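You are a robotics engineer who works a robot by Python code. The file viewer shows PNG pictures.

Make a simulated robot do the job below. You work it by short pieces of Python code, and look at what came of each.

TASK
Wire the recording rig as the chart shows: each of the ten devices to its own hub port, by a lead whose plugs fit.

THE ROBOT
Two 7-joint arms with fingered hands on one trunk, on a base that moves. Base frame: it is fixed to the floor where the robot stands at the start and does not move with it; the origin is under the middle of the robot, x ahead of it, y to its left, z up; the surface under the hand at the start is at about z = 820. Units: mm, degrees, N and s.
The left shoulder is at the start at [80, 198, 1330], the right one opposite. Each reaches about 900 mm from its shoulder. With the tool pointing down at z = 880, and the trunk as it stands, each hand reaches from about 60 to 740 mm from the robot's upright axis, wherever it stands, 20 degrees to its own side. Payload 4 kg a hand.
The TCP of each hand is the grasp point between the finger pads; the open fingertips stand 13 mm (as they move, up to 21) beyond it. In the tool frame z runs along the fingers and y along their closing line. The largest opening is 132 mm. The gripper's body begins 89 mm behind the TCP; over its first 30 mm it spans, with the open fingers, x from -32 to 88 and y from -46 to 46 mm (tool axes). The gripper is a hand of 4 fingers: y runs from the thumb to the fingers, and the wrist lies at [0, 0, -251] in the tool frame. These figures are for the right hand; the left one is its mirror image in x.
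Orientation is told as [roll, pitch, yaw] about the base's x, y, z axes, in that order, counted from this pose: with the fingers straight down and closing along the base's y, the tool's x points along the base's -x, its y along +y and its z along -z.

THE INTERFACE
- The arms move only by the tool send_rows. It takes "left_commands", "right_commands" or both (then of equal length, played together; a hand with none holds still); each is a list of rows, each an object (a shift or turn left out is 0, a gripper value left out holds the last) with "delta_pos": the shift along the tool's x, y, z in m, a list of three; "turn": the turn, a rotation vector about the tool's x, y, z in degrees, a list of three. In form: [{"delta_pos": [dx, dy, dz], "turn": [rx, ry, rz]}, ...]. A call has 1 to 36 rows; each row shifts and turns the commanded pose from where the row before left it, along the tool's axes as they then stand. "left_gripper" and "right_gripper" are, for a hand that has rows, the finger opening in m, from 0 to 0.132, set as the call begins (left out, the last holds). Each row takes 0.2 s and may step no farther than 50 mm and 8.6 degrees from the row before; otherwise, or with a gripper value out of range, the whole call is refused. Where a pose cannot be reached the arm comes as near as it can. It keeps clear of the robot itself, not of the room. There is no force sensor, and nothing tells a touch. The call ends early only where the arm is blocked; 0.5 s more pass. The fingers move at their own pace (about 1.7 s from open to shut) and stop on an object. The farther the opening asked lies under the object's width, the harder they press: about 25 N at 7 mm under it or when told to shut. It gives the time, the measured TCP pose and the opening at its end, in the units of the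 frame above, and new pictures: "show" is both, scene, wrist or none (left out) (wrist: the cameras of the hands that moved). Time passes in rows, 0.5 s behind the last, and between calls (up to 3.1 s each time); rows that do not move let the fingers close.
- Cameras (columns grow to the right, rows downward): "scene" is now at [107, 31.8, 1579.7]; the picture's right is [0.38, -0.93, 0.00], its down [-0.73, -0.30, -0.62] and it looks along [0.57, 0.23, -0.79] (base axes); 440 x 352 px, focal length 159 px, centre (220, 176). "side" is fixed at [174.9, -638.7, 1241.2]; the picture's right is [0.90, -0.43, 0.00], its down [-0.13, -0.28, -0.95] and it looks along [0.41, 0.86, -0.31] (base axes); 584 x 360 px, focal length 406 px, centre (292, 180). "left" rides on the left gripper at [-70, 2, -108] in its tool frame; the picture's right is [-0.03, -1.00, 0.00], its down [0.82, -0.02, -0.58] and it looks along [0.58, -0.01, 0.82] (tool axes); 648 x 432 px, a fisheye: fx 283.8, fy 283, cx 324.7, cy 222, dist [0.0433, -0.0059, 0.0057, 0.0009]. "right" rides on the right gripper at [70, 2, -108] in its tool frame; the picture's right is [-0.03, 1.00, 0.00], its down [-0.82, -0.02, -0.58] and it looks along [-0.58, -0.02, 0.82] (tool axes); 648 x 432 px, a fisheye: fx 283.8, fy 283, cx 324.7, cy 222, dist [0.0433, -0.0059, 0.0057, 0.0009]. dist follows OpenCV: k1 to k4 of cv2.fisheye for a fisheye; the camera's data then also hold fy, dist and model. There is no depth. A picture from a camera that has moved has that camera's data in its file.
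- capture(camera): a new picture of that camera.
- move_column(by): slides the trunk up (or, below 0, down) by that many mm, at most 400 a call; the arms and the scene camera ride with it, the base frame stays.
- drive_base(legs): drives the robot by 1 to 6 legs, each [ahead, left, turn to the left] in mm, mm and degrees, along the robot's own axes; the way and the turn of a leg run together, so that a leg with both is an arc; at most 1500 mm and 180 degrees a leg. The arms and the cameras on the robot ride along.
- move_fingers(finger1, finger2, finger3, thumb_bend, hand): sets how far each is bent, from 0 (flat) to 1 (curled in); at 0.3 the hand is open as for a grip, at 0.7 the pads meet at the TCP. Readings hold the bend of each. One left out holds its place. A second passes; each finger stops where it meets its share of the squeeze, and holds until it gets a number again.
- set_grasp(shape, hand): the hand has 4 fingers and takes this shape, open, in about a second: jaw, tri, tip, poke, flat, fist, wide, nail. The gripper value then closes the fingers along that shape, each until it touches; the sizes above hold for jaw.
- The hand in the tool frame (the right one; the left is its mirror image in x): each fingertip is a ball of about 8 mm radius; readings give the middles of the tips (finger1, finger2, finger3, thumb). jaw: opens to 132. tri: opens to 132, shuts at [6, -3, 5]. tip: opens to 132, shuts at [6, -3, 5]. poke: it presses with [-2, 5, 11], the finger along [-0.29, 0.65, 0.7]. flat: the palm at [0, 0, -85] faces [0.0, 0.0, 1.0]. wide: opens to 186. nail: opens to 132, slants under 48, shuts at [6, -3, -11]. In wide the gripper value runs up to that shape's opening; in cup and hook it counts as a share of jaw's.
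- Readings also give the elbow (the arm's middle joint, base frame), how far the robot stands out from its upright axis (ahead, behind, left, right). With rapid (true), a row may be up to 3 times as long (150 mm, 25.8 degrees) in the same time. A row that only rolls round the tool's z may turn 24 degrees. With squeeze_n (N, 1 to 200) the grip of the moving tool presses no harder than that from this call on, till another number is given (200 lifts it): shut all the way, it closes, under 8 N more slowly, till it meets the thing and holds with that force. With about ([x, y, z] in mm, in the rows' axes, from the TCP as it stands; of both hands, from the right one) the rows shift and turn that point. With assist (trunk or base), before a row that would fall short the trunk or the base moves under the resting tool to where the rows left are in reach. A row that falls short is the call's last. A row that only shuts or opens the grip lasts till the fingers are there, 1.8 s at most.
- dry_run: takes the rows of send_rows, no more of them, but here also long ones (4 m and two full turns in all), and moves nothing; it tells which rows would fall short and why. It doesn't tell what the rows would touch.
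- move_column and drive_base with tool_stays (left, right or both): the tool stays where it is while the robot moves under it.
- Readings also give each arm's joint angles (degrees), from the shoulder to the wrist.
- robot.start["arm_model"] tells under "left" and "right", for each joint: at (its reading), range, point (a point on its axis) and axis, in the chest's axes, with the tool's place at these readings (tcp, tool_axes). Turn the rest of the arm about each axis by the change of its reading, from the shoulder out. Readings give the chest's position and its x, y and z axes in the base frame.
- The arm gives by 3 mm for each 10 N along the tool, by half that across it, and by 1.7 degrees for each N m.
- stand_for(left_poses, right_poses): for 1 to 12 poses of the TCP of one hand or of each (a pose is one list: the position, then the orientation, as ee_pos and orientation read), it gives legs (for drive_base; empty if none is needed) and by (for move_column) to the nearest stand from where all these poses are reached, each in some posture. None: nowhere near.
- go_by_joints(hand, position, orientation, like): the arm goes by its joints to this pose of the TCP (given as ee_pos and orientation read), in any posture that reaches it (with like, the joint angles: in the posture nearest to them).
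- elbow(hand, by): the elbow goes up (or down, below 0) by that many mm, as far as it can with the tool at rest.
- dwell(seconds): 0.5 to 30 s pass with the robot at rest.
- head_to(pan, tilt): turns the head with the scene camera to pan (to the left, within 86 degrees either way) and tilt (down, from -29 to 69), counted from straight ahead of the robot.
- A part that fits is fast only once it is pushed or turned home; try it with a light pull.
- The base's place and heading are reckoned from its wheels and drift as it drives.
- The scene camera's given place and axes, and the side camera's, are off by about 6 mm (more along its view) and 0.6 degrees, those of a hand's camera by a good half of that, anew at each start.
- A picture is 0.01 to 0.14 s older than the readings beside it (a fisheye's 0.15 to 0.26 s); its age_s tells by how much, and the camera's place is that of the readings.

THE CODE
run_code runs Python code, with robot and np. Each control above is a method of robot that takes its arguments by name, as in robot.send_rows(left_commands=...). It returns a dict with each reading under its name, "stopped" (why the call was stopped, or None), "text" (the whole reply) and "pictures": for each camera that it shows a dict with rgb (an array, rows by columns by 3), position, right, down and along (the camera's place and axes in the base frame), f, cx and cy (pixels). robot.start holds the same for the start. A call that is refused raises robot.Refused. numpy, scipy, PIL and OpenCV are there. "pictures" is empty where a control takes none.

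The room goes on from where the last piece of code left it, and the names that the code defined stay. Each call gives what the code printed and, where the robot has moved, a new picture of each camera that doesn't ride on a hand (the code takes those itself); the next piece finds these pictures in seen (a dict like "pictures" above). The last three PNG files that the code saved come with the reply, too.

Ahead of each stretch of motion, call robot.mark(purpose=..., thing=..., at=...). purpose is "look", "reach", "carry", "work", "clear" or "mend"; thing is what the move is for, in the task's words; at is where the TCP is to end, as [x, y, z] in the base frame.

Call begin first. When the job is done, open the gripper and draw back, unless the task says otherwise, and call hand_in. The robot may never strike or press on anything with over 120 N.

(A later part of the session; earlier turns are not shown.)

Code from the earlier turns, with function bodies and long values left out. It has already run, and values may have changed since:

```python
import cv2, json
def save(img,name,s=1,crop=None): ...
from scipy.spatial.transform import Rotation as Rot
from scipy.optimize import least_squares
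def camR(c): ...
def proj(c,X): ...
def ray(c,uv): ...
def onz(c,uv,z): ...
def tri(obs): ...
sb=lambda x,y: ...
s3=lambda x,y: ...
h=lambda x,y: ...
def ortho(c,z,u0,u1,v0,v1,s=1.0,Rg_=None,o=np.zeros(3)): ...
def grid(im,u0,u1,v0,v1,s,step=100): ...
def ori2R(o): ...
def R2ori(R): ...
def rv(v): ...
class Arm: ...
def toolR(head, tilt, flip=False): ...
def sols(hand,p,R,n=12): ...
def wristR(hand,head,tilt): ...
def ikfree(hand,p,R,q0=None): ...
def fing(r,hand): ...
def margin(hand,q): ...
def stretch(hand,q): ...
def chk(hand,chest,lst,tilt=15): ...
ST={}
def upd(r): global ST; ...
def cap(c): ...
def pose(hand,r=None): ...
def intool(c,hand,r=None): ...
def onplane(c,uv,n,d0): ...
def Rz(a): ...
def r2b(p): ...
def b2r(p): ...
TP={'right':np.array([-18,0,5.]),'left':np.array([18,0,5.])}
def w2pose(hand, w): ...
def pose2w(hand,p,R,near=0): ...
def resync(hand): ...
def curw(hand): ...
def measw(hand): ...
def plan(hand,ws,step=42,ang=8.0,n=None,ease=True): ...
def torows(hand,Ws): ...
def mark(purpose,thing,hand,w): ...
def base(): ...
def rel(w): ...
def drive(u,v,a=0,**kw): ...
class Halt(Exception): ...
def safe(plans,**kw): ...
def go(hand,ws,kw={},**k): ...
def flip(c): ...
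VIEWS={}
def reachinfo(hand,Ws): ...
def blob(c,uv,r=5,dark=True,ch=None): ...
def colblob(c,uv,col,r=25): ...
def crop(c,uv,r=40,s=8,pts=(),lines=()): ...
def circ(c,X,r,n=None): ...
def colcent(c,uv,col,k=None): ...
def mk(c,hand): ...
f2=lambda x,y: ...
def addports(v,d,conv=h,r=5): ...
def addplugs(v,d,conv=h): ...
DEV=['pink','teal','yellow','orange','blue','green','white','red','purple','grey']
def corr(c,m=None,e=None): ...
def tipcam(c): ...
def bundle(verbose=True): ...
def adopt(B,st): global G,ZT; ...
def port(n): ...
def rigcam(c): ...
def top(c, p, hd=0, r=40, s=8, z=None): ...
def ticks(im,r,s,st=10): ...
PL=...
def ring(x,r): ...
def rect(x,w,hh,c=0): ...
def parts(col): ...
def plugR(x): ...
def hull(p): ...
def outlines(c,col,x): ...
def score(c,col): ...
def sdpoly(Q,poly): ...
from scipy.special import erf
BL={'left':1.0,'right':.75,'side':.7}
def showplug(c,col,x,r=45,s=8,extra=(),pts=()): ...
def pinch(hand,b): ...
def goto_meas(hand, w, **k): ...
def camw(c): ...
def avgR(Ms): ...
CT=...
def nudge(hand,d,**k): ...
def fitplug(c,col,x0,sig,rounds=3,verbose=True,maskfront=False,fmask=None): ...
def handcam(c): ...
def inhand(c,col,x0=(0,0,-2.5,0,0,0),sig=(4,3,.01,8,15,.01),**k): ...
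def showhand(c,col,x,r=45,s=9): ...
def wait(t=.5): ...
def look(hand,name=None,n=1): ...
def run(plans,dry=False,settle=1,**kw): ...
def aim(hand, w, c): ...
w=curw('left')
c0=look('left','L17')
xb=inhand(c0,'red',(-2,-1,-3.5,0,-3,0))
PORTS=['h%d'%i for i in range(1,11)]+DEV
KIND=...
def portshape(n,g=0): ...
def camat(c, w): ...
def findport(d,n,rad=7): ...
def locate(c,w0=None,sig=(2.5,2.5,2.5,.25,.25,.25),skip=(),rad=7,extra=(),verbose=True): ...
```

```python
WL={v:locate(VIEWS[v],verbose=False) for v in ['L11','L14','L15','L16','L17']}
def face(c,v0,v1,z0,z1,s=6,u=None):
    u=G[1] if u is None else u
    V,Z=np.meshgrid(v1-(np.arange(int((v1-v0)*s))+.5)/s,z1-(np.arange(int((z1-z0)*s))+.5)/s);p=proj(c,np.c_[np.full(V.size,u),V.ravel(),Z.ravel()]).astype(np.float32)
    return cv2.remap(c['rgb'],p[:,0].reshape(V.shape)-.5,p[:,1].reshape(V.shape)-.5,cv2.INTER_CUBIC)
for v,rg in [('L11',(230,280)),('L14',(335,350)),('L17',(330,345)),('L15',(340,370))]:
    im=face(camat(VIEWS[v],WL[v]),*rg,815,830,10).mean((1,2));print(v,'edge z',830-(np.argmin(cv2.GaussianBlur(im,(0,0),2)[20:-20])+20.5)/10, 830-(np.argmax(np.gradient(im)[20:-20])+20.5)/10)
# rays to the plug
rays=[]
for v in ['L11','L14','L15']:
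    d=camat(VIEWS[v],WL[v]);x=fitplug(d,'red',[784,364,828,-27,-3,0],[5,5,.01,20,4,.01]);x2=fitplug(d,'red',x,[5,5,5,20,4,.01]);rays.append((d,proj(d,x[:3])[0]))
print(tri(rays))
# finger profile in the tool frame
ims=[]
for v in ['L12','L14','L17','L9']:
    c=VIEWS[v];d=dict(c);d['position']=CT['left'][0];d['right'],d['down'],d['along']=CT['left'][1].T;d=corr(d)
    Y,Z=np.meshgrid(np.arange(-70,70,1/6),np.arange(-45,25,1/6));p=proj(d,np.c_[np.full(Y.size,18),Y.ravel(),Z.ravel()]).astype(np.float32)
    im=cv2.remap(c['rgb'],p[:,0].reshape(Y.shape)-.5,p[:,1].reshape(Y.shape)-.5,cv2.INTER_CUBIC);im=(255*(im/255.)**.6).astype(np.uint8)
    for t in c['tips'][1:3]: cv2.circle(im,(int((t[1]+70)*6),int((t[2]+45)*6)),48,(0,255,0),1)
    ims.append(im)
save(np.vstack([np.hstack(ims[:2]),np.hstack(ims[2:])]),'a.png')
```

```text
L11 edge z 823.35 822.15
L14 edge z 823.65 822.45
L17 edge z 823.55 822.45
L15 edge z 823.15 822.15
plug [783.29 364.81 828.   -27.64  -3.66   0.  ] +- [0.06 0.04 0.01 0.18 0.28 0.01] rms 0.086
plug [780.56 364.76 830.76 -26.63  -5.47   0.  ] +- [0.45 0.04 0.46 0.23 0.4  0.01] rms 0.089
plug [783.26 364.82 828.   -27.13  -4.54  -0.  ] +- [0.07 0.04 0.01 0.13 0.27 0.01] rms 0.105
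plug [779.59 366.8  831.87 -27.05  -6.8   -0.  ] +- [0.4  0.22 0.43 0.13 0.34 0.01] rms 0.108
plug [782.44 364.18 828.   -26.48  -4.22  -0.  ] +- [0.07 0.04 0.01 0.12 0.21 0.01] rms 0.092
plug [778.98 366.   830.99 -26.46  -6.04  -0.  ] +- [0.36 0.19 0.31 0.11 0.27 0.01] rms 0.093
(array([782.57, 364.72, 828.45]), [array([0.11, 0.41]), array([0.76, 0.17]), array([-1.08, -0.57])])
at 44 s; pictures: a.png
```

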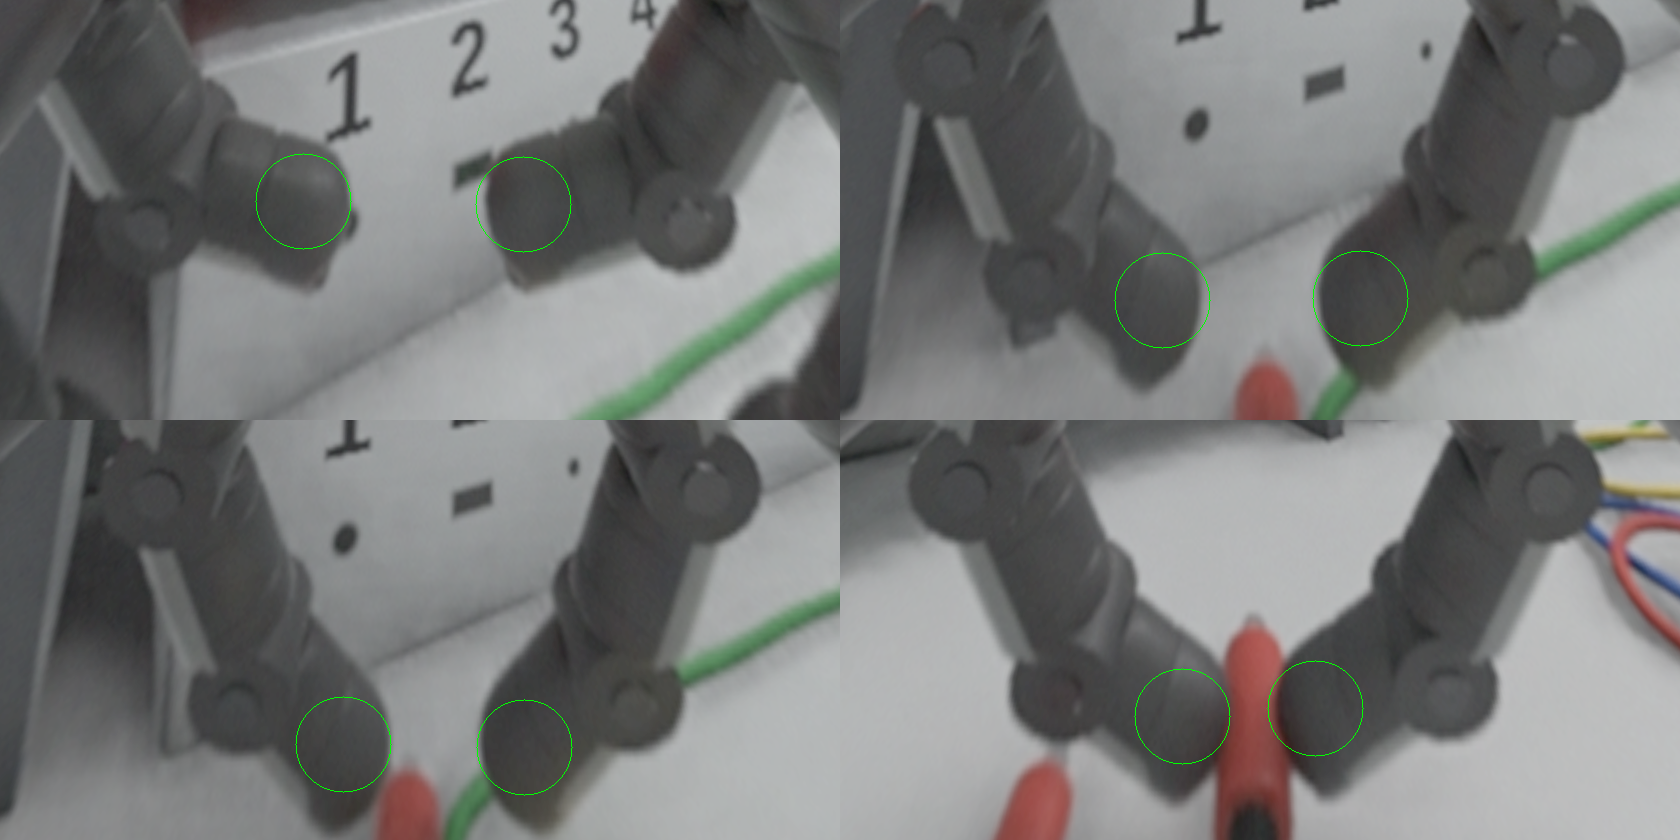

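```python
ZT=822.8
def moveto(hand,wtrue,wgoal,via=(),settle=2,**k):
    # shift the command by what is missing between the true pose and the goal
    e=curw(hand)-np.array(wtrue);f=lambda w:np.array(list(w)+[0]*(6-len(w)),float)+e
    return go(hand,[f(w) for w in via]+[f(wgoal)],kw=dict(settle=settle),**k)
robot.mark(purpose='mend',thing='red lead, slipped plug',at=w2pose('left',[783,364,830,-27,15,0])[0].round().tolist())
pinch('left',0.655)
d=camat(VIEWS['L17'],WL['L17']);XP=fitplug(d,'red',[783,364,829.3,-27,-3,0],[5,5,.01,20,4,.01])
moveto('left',WL['L17'],[XP[0],XP[1],830.4,XP[3],15,0],step=6);fing(ST,'left')
ca=look('left','L18');wa=locate(ca)
save(crop(ca,(330,205),60,7),'a.png')
```

```text
left fingers 191.4 [0.0, 0.65, 0.65, 0.2] [[-18.9, 104.8, -12.8], [18.2, 16.8, 4.8], [18.2, -16.7, 6.4], [-18.1, -102.9, -11.5]] None
plug [781.78 365.84 829.3  -27.21  -4.77   0.  ] +- [0.07 0.04 0.01 0.13 0.26 0.01] rms 0.106
left t 46.3 w [779.63 365.82 832.03 -26.74  15.3    0.1 ] err [-0.88 -1.94  0.83 -0.08  0.36 -0.16] q [ -4 -20  60  58 154 102  35]
left fingers 191.5 [0.0, 0.65, 0.65, 0.2] [[-18.9, 104.8, -12.8], [18.2, 16.8, 4.8], [18.2, -16.7, 6.4], [-18.1, -102.9, -11.5]] None
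loc [781.37 366.25 831.56 -26.67  15.09   0.2 ] +- [0.65 0.27 0.37 0.22 0.23 0.18] vs read [ 0.31  0.13  0.9  -0.05 -0.02  0.06] {'h1': [0.0, -0.0], 'h2': [-0.0, 0.0], 'h3': [0.0, 0.0]}
at 46 s; pictures: scene, side, a.png
```

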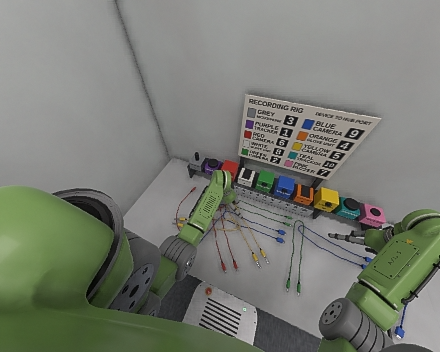

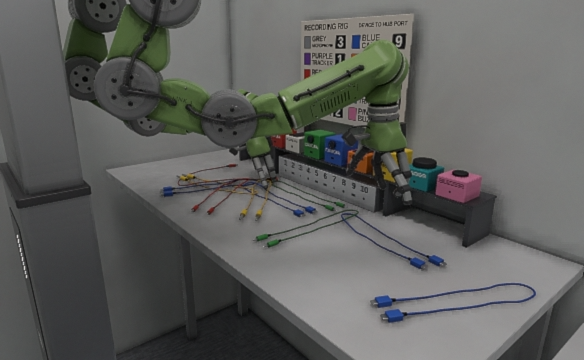

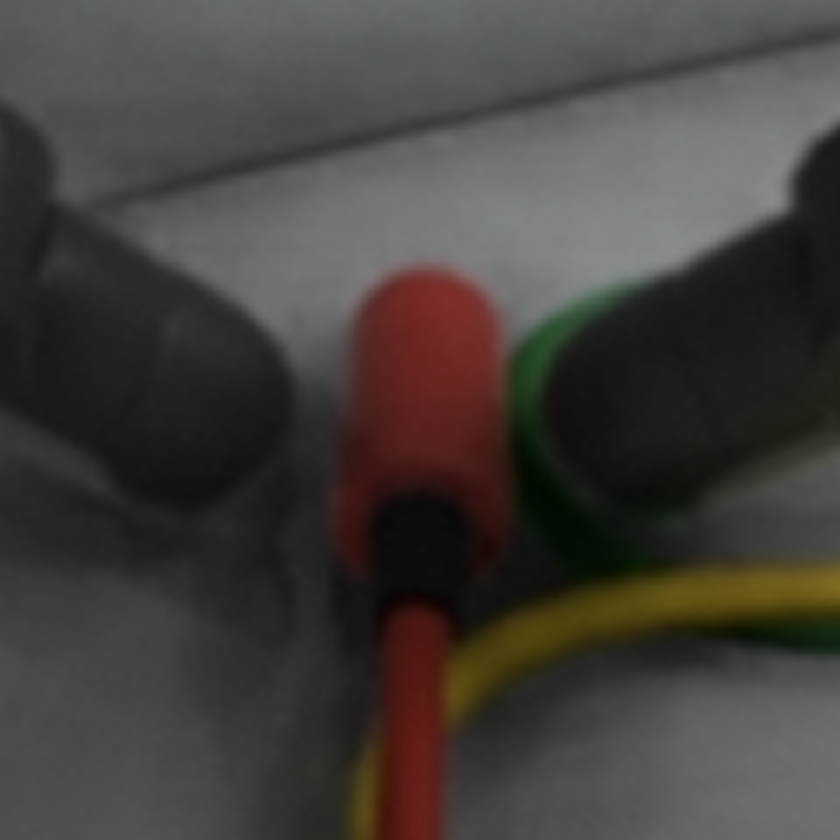

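```python
pinch('left',0.71)
cb=look('left','L19');wb=locate(cb)
save(np.hstack([crop(c_,(330,205),60,7) for c_ in [ca,cb]]),'a.png')
```

```text
left fingers 191.4 [0.0, 0.68, 0.68, 0.22] [[-18.9, 104.8, -12.8], [18.3, 10.6, 6.5], [18.0, -9.7, 5.7], [-18.1, -102.9, -11.5]] None
loc [781.61 366.57 831.97 -26.66  15.17   0.19] +- [0.65 0.27 0.37 0.22 0.23 0.18] vs read [ 0.68  0.55  0.67 -0.03 -0.02  0.04] {'h1': [0.0, -0.0], 'h2': [-0.0, 0.1], 'h3': [0.0, -0.0]}
at 48 s; pictures: scene, side, a.png
```

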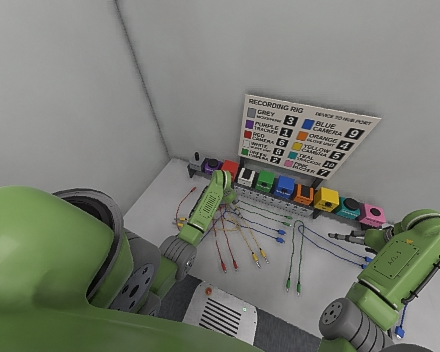

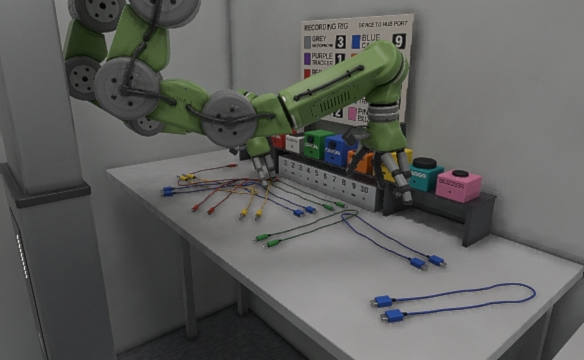

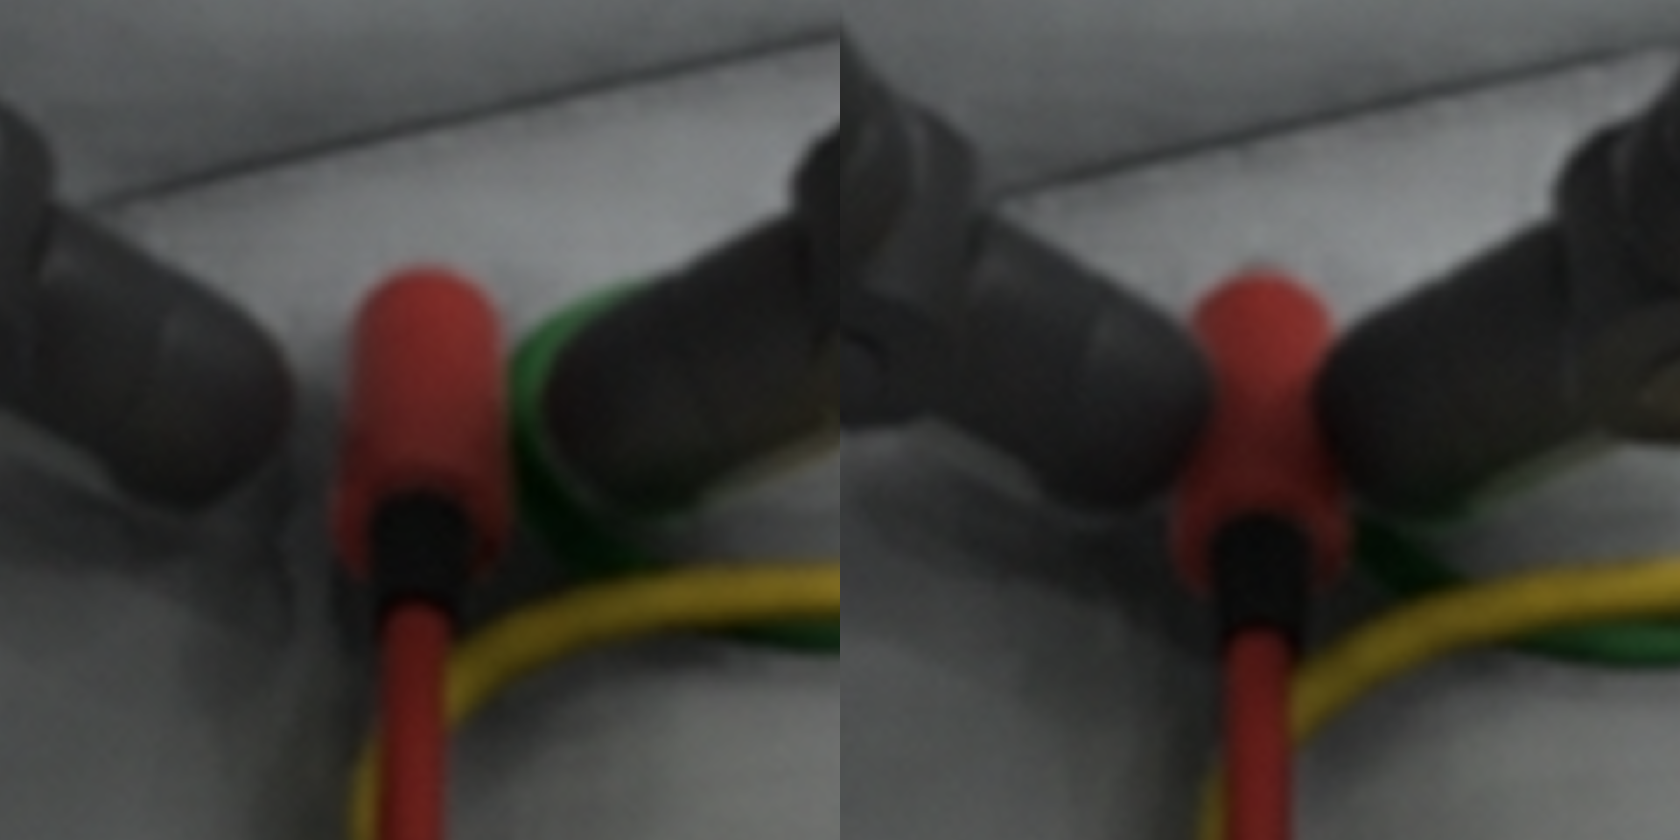

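```python
xa=inhand(cb,'red',(0,0,-3.2,0,0,0))
p=port('h1')
mark('carry','red lead to hub port 1','left',[792,p[1],p[2]+3,0,15])
moveto('left',wb,[791,p[1],p[2]+3,0,15,0],via=[[781,366,843,-26,15]],step=8,ang=7);fing(ST,'left')
c0=look('left','L20');w0=locate(c0);save(c0['rgb'],'b.png',4,(170,110,490,330))
xb=inhand(c0,'red',xa);inhand(c0,'red',xb,sig=(4,3,4,8,15,.01))
save(showhand(c0,'red',xb),'a.png')
```

```text
plug [-0.13 -0.31 -3.2   0.85 -1.53 -0.  ] +- [0.08 0.07 0.01 0.24 0.24 0.01] rms 0.095
left t 50.8 w [787.97 360.45 852.66  -0.26  14.8    0.  ] err [-1.93 -0.59 -0.33 -0.26  0.03 -0.07] q [-10 -18  60  60 144 106  65]
left fingers 191.4 [0.0, 0.68, 0.69, 0.22] [[-18.9, 104.8, -12.8], [18.3, 10.6, 6.5], [18.0, -9.7, 5.7], [-18.1, -102.9, -11.5]] None
loc [791.54 360.56 852.94  -0.75  14.69  -0.02] +- [0.16 0.1  0.17 0.05 0.19 0.03] vs read [ 3.56 -0.18 -0.03 -0.42  0.03 -0.05] {'h1': [0.0, -0.0], 'h3': [-0.0, -0.1], 'h4': [-0.0, -0.0], 'h7': [0.0, 0.0], 'h8': [0.0, 0.1], 'purple': [0.0, 0.0]}
plug [-1.13 -0.69 -3.2  -4.11 -1.71 -0.  ] +- [0.08 0.08 0.01 0.25 0.25 0.01] rms 0.076
plug [ 1.06 -0.73 -4.91 -4.2  -0.64 -0.  ] +- [0.65 0.08 0.51 0.26 0.41 0.01] rms 0.072
at 51 s; pictures: scene, side, b.png, a.png
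```

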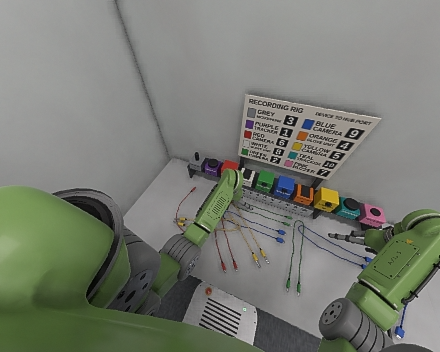

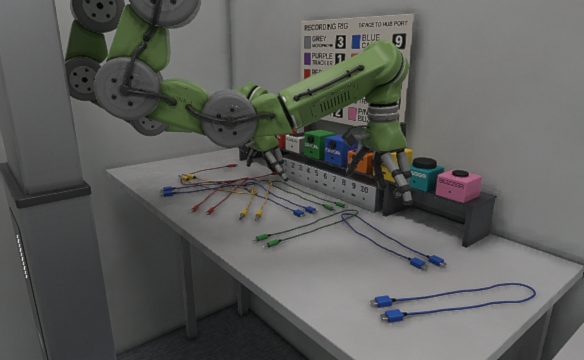

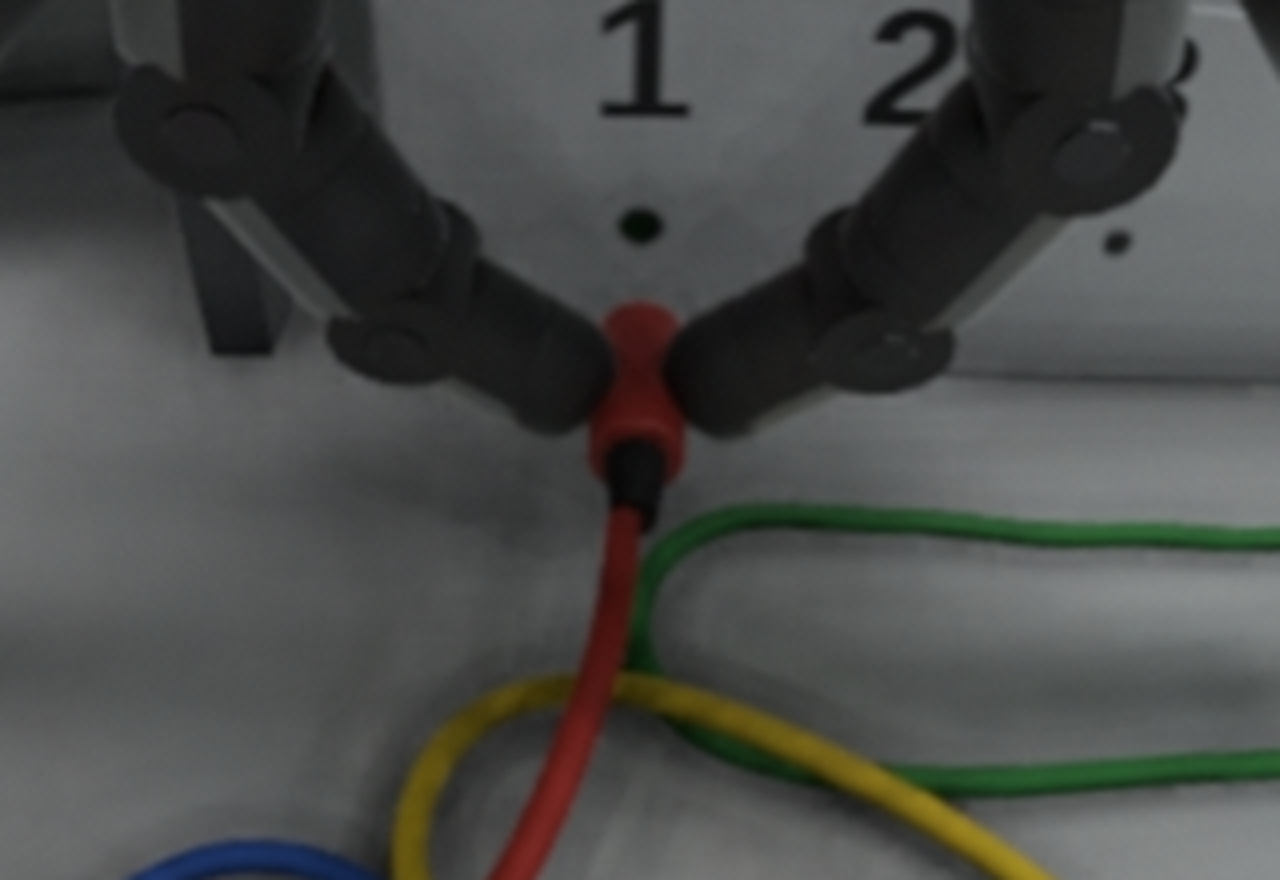

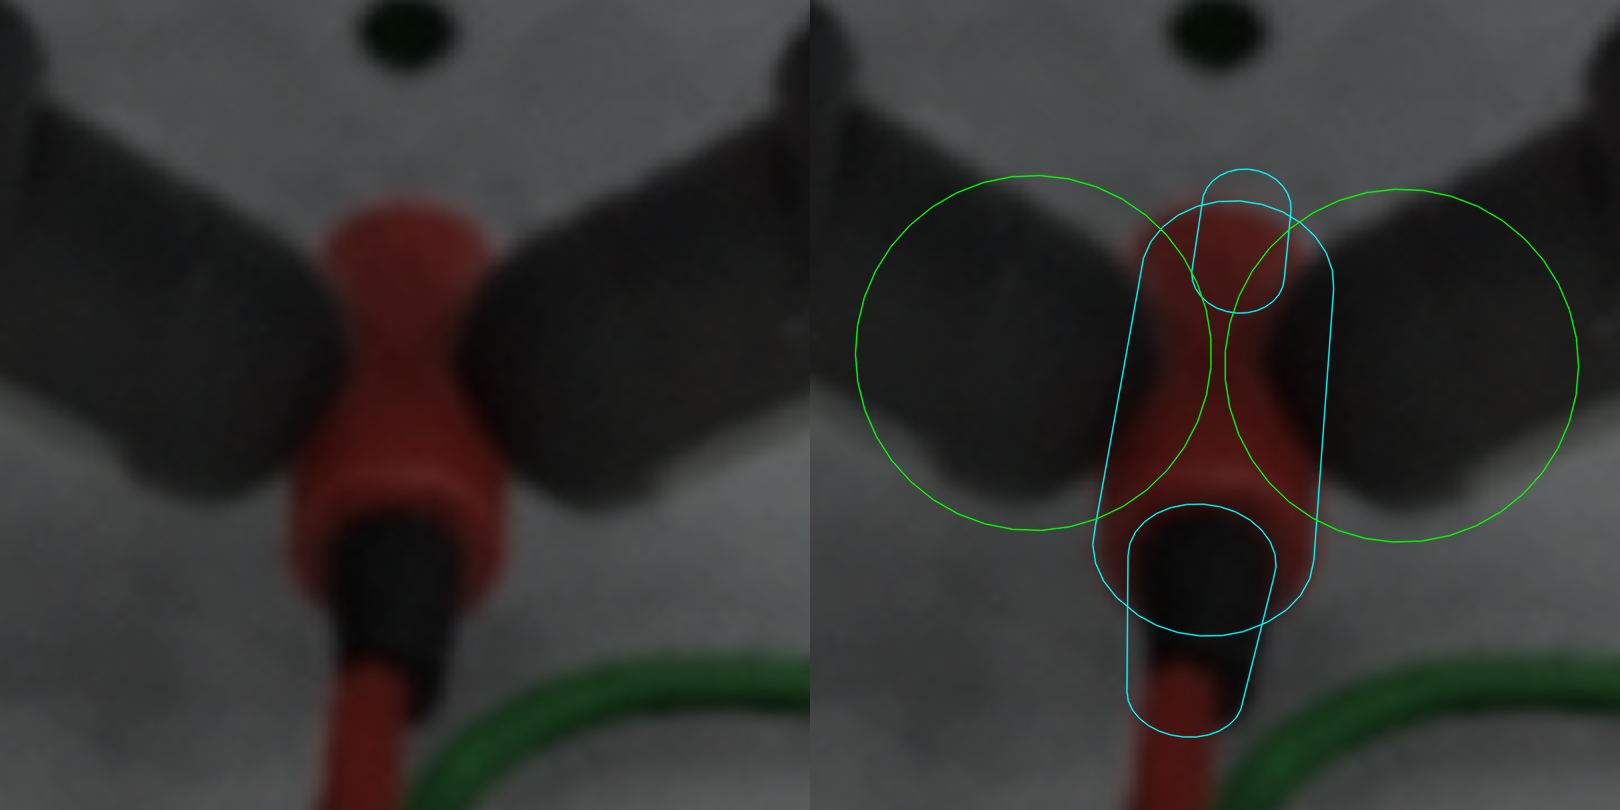

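```python
PL['red'].update(r=5.8);PL['green'].update(r=5.8)
def inhand(c,col,x0=(0,0,-3,0,0,0),sig=(4,3,.01,8,10,.01),verbose=True,bgmask=False):
    d=handcam(c);x0=np.array(x0,float)[:6];sig=np.array(sig,float);sc=score(c,col);bl=BL[c['hand']];T=proj(d,d['T']);T=T[np.argsort(T[:,0])]
    x0=np.r_[x0,T[0]+[1,0],T[1]-[1,0],0];sig=np.r_[sig,3,3,3,3,20];x=x0.copy();RF=14.5
    def model(x,Q):
        R=plugR(x);ol=outlines(d,col,x[:6]);f=lambda s:.5-.5*erf(s/bl/1.414)
        cd=np.r_[ring(0,2),ring(-12,2)]@Rz(x[10]).T+[-23,-4*np.sin(np.radians(x[10])),0]
        b_,r_,c_=f(sdpoly(Q,ol[0])),f(sdpoly(Q,ol[1])),f(sdpoly(Q,hull(proj(d,cd@R.T+x[:3]))))
        fg=(1-f(np.linalg.norm(Q-x[6:8],axis=1)-RF))*(1-f(np.linalg.norm(Q-x[8:10],axis=1)-RF))
        return b_*(1-r_)*fg*(1-c_)+c_*.85
    for it in range(3):
        ol=outlines(d,col,x[:6]);allp=np.vstack(ol[:2]);lo=np.floor(allp.min(0)-7).astype(int);hi=np.ceil(allp.max(0)+7).astype(int)
        Y,X=np.mgrid[lo[1]:hi[1],lo[0]:hi[0]];Q=np.c_[X.ravel(),Y.ravel()]+.5;s_=sc[Y,X].ravel()
        db,dr=sdpoly(Q,ol[0]),sdpoly(Q,ol[1]);k=(db<(5 if it<2 else 3.5))|(dr<(2 if it<2 else 0))
        k&=Q[:,1]<ol[1][:,1].max()+1
        if bgmask: k&=(Q[:,1]>T[:,1].mean()-6)
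        ins=(model(x,Q)>.93)&(db<-1.5)&(s_>.3*np.percentile(s_[db<0],70));bg=np.median(s_[(db>2.5)&(db<6)&(dr>2)&(Q[:,1]>T[:,1].mean()-6)])
        im_=ins.reshape(Y.shape).astype(float);g_=lambda a:cv2.GaussianBlur(a,(0,0),2.5,borderType=cv2.BORDER_CONSTANT)
        pk0=np.percentile(s_[ins],40);pk=((g_(im_*s_.reshape(Y.shape))+.005*pk0)/(g_(im_)+.005)).ravel()
        Q=Q[k];a=((s_-bg)/(pk-bg))[k].clip(0,.7)
        res=lambda x:np.r_[(model(x,Q).clip(0,.7)-a)/.25,(x-x0)/sig]
        st=np.array([.05]*3+[.2]*3+[.1]*4+[.5])
        jac=lambda x:np.array([(res(x+np.eye(11)[i]*st[i])-res(x-np.eye(11)[i]*st[i]))/(2*st[i]) for i in range(11)]).T
        sol=least_squares(res,x,jac=jac,max_nfev=12,loss='soft_l1');x=sol.x
    gap=(x[8]-x[6]-2*RF)*np.linalg.norm(d['position'])/283.8
    if verbose: print('inhand',x[:6],'gap %.1f'%gap,'tips y %.1f'%((x[7]+x[9])/2),'ctr y %.1f'%proj(d,x[:3])[0,1],'cord %.0f'%x[10],'rms',(sol.fun[:-11].std()*.25).round(3))
    c['x']=x;c['gap']=gap;return x[:6]
def showhand(c,col,x,r=45,s=9):
    d=handcam(c);xx=c.get('x');t=np.linspace(0,6.3,40);ex=[] if xx is None else [(xx[i:i+2]+14.5*np.c_[np.cos(t),np.sin(t)],(0,255,0)) for i in (6,8)]
    return showplug(d,col,x,r,s,ex)
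for v in ['L8','L9','L19','L20']: print(v,end=' ');xb=inhand(VIEWS[v],'red',(0,0,-3.2,0,0,0))
for v in ['L8','L9','L19','L20']: print(v,end=' ');inhand(VIEWS[v],'red',(0,0,-3.2,0,0,0),(4,3,4,8,10,.01))
xb=inhand(VIEWS['L20'],'red',(0,0,-3.2,0,0,0))
save(showhand(VIEWS['L20'],'red',xb),'a.png')
```

```text
L8 inhand [ 1.84  1.03 -3.2  -0.38  2.01  0.  ] gap 7.8 tips y 198.5 ctr y 204.5 cord 2 rms 0.07
L9 inhand [ 1.94  1.09 -3.2  -0.63  2.86 -0.  ] gap 8.0 tips y 198.8 ctr y 204.4 cord 6 rms 0.048
L19 inhand [-0.19 -0.4  -3.2   0.35 -2.49  0.  ] gap 7.1 tips y 201.4 ctr y 207.1 cord -1 rms 0.057
L20 inhand [-1.18 -0.2  -3.2  -1.03 -2.17  0.  ] gap 6.2 tips y 201.5 ctr y 208.3 cord -11 rms 0.059
L8 inhand [-2.46  0.99  0.03 -0.31 -0.2   0.  ] gap 7.8 tips y 198.5 ctr y 204.8 cord 1 rms 0.059
L9 inhand [ 1.9   1.09 -3.17 -0.63  2.84 -0.  ] gap 8.0 tips y 198.8 ctr y 204.4 cord 6 rms 0.048
L19 inhand [-0.11 -0.4  -3.27  0.36 -2.46  0.  ] gap 7.1 tips y 201.4 ctr y 207.1 cord -1 rms 0.057
L20 inhand [ 1.49 -0.23 -5.28 -1.   -0.8   0.  ] gap 6.2 tips y 201.5 ctr y 208.2 cord -11 rms 0.053
inhand [-1.18 -0.2  -3.2  -1.03 -2.17  0.  ] gap 6.2 tips y 201.5 ctr y 208.3 cord -11 rms 0.059
at 51 s; pictures: a.png
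```

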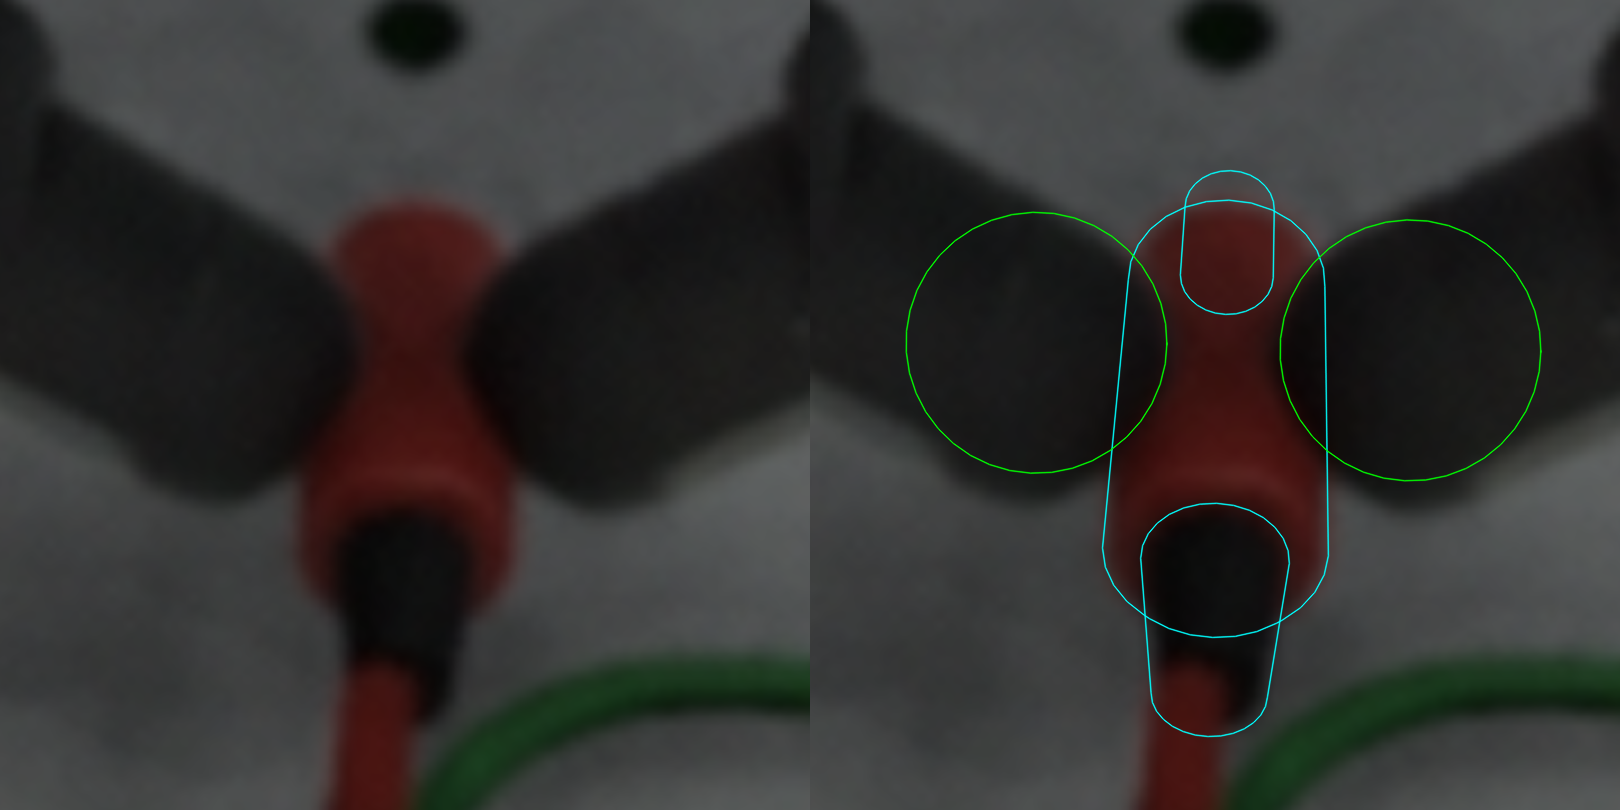

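```python
def handfor(x,n,depth,col,tilt=None,off=(0,0)):
    # pinch pose that puts the held plug on the axis of port n with its tip 'depth' inside
    ti=15-x[4] if tilt is None else tilt;ro=-x[5]
    R=Rz(-x[3])@Rot.from_euler('x',ro,degrees=True).as_matrix()@Rot.from_euler('y',-(ti-15),degrees=True).as_matrix()
    tip=x[:3]+plugR(x)[:,0]*(13+PL[col]['tl'])
    return np.r_[port(n)+[depth,off[0],off[1]]-R@tip,-x[3],ti,ro]
def tipof(w,x,col):
    R=Rz(w[3])@Rot.from_euler('x',w[5],degrees=True).as_matrix()@Rot.from_euler('y',-(w[4]-15),degrees=True).as_matrix()
    return np.array(w[:3])+R@(x[:3]+plugR(x)[:,0]*(13+PL[col]['tl']))
XH=np.array([-.2,-.2,-4.1,-1,-1.5,0])
g=handfor(XH,'h1',3,'red');print(g)
mark('work','red lead into hub port 1','left',g)
moveto('left',w0,g,via=[handfor(XH,'h1',-5,'red')],step=5,settle=1);fing(ST,'left')
c0=look('left','L21');w1=locate(c0,g,skip=['h1']);save(c0['rgb'],'b.png',4,(170,110,490,330))
xb=inhand(c0,'red',XH);print(tipof(w1,xb,'red')-port('h1'))
d=camat(c0,w1);save(np.hstack([crop(c0,(330,200),45,9),crop(c0,(330,200),45,9,[],[(proj(d,portshape('h1')),(0,255,0))]+[(o,(0,255,255)) for o in outlines(handcam(c0),'red',xb)])]),'a.png')
```

```text
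[810.31 360.06 854.87   1.    16.5   -0.  ]
left t 52.5 w [807.14 358.72 853.95   1.79  16.6    0.19] err [-1.53 -1.81 -0.97  0.04  0.02  0.1 ] q [-10 -15  58  59 144 104  69]
left fingers 192.4 [0.0, 0.7, 0.7, 0.23] [[-18.9, 104.8, -12.8], [18.7, 6.4, 4.5], [17.9, -7.6, 4.8], [-18.6, -102.7, -12.8]] None
loc [810.77 360.73 854.75   1.21  16.58   0.16] +- [0.18 0.17 0.14 0.07 0.23 0.03] vs read [ 0.46  0.68 -0.12  0.21  0.08  0.16] {'h3': [-0.0, -0.1], 'h4': [0.1, -0.0], 'h7': [-0.1, 0.1], 'purple': [-0.0, 0.0]}
inhand [-12.69   1.08  -4.1   -1.75 -35.62  -0.  ] gap -0.4 tips y 200.0 ctr y 225.3 cord 10 rms 0.25
[-12.73   1.58 -12.5 ]
at 53 s; pictures: scene, side, b.png, a.png
```

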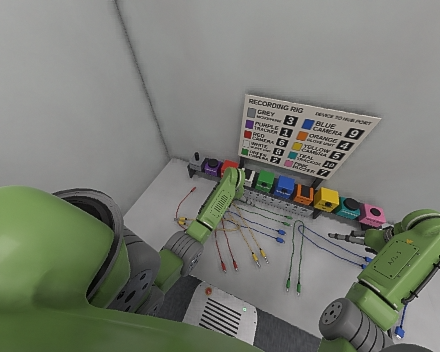

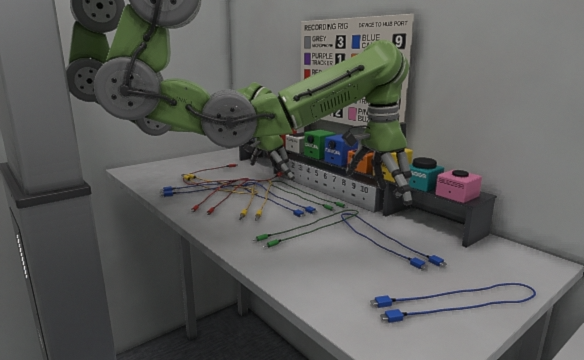

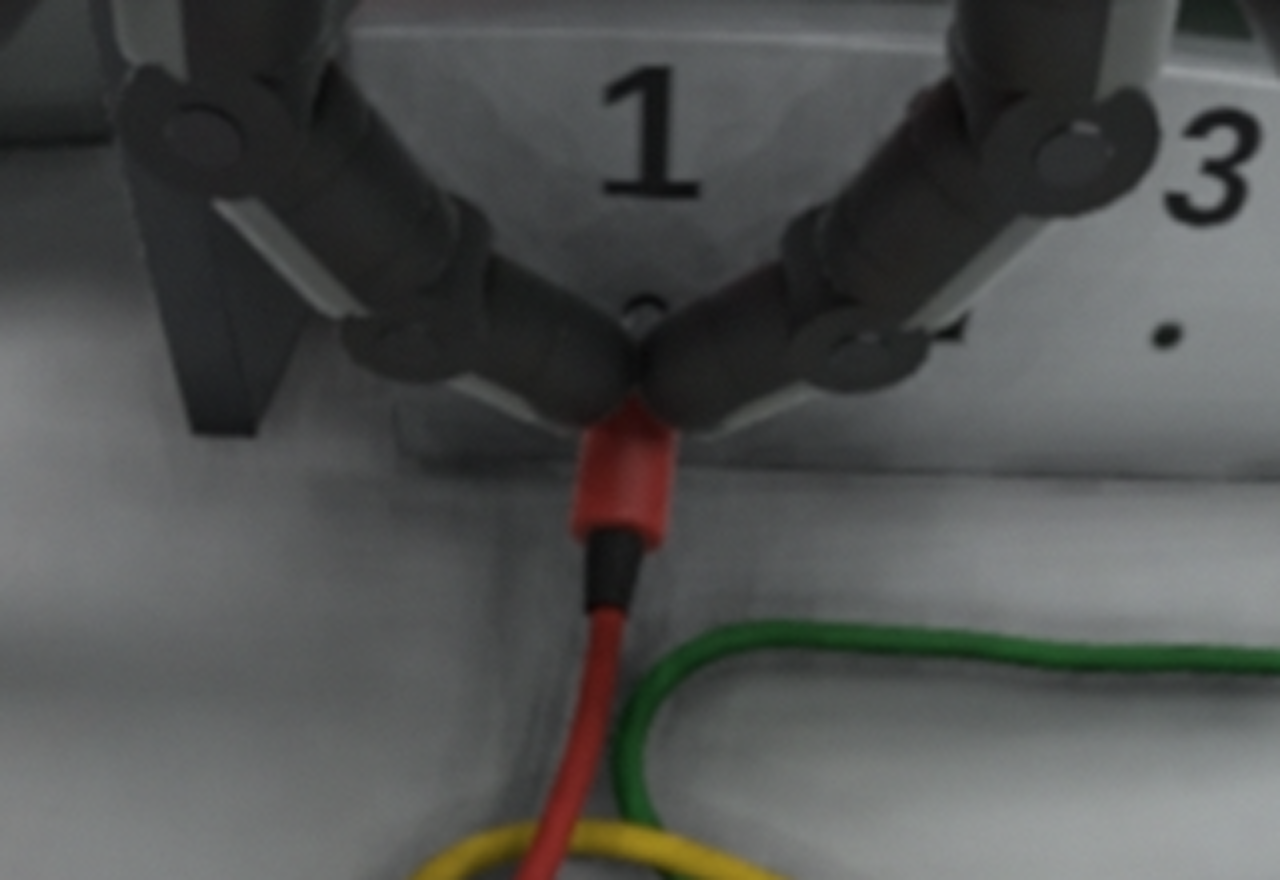

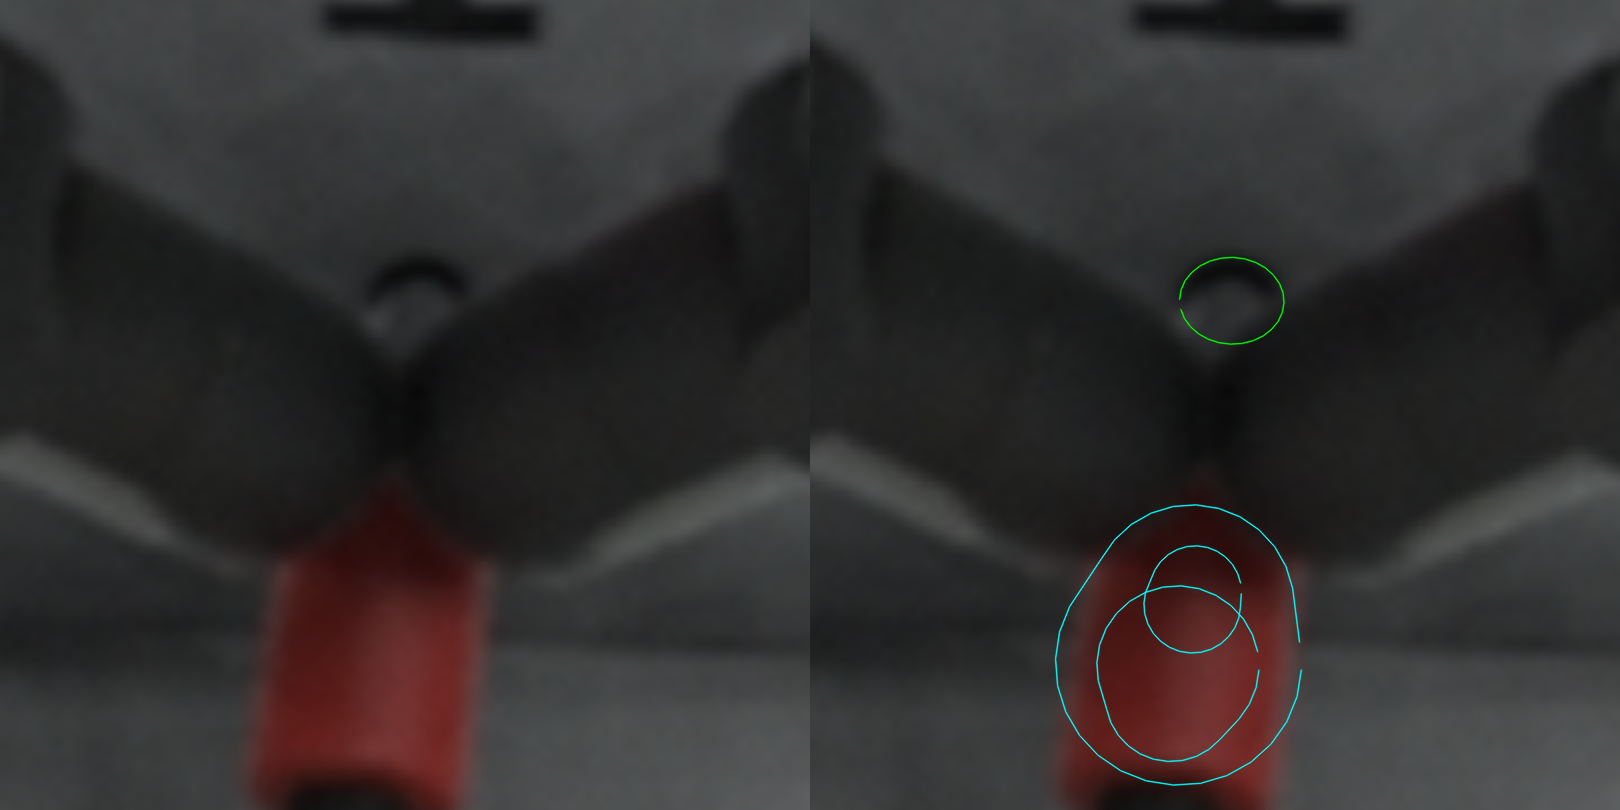

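```python
robot.mark(purpose='mend',thing='red lead, slipped plug',at=ST['left_ee_pos'])
pinch('left',0.65)
c0=look('left','L22');w1=locate(c0,w1,skip=['h1']);save(c0['rgb'],'b.png',4,(170,110,490,330))
```

```text
left fingers 190.5 [0.0, 0.65, 0.65, 0.21] [[-18.9, 104.8, -12.8], [17.5, 15.8, 6.6], [17.8, -17.4, 5.5], [-18.8, -102.2, -12.1]] None
loc [810.64 360.8  854.56   1.22  16.58   0.18] +- [0.19 0.17 0.14 0.06 0.23 0.03] vs read [-0.13  0.07 -0.19  0.01  0.01  0.02] {'h3': [0.0, -0.0], 'h7': [-0.0, 0.0], 'purple': [-0.0, 0.0]}
at 54 s; pictures: scene, side, b.png
```

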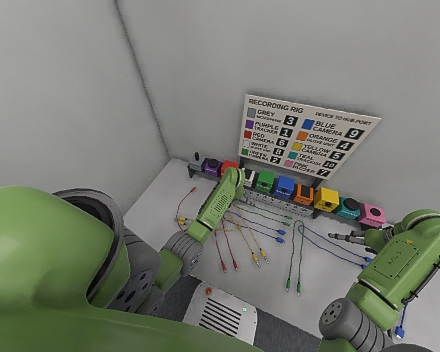

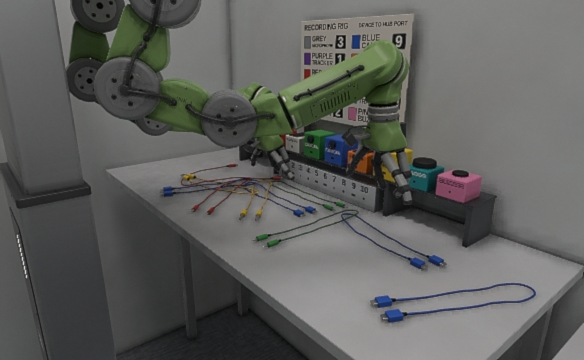

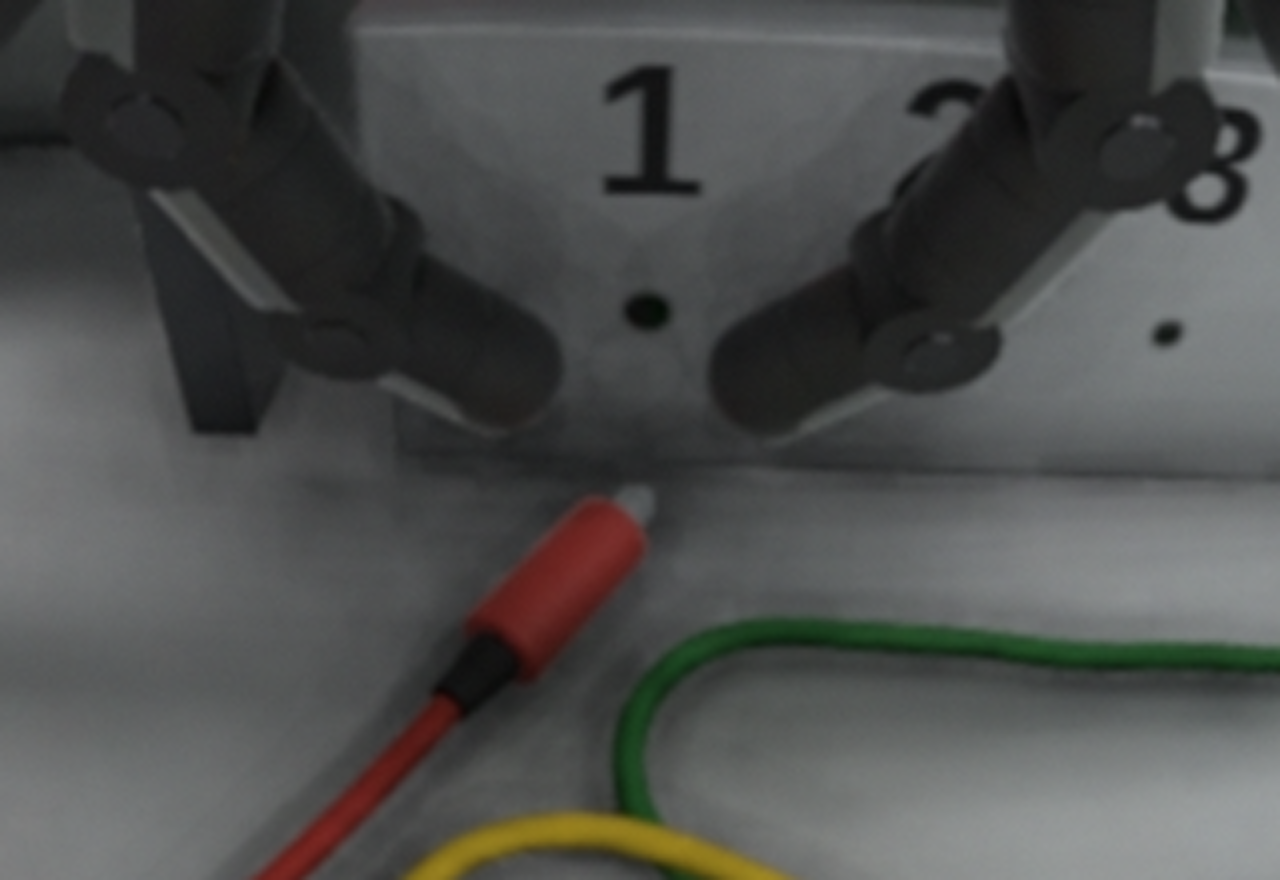

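```python
d=camat(c0,w1);p=onz(d,(170+555/4,110+585/4),ZT+5.8)[0]
XP=fitplug(d,'red',[p[0],p[1],ZT+5.8,-35,0,0],[5,5,.01,20,2,.01])
hd=-28
g=[XP[0]-1.5,XP[1]+1,831.0,hd,15,0]
R=Rz(hd)@wristR('left',0,15)
for nm,t in [('idle',[-18,-102,-13]),('PIP',[18,-51,-35]),('DIP',[18,-37,-7]),('body',[32,-46,-89])]: print(nm,np.array(g[:3])+R@(np.array(t)-TP['left']))
mark('mend','red lead, slipped plug','left',g)
e=curw('left')-w1
go('left',[np.array([XP[0]-3,XP[1]+1,848,hd,15,0])+e,np.array(g)+e],step=8,ang=7,kw=dict(settle=2,squeeze_n=6));fing(ST,'left')
ca=look('left','L23');wa=locate(ca,g)
save(crop(ca,(330,205),60,7),'a.png')
```

```text
plug [797.17 370.23 828.6  -29.83   0.02  -0.  ] +- [0.06 0.04 0.01 0.2  0.31 0.01] rms 0.049
idle [808.74 479.8  839.07]
PIP [810.47 421.12 869.64]
DIP [810.3  405.36 842.59]
body [807.73 416.92 925.42]
left t 56.5 w [793.51 368.97 831.96 -27.56  15.1    0.  ] err [-0.2  -2.    0.6  -0.1   0.11  0.09] q [ -3 -16  58  57 154 102  33]
left fingers 185.1 [0.0, 0.65, 0.65, 0.3] [[-18.0, 103.4, -12.9], [18.0, 16.0, 4.4], [17.8, -17.4, 5.5], [-18.3, -96.8, -9.0]] None
loc [796.26 370.5  832.41 -27.99  15.08  -0.15] +- [0.73 0.39 0.41 0.11 0.22 0.13] vs read [ 0.59 -0.73  1.41  0.01  0.08 -0.15] {'h1': [0.0, -0.0], 'h2': [-0.0, 0.1], 'yellow': [0.0, -0.0]}
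at 57 s; pictures: scene, side, a.png
```

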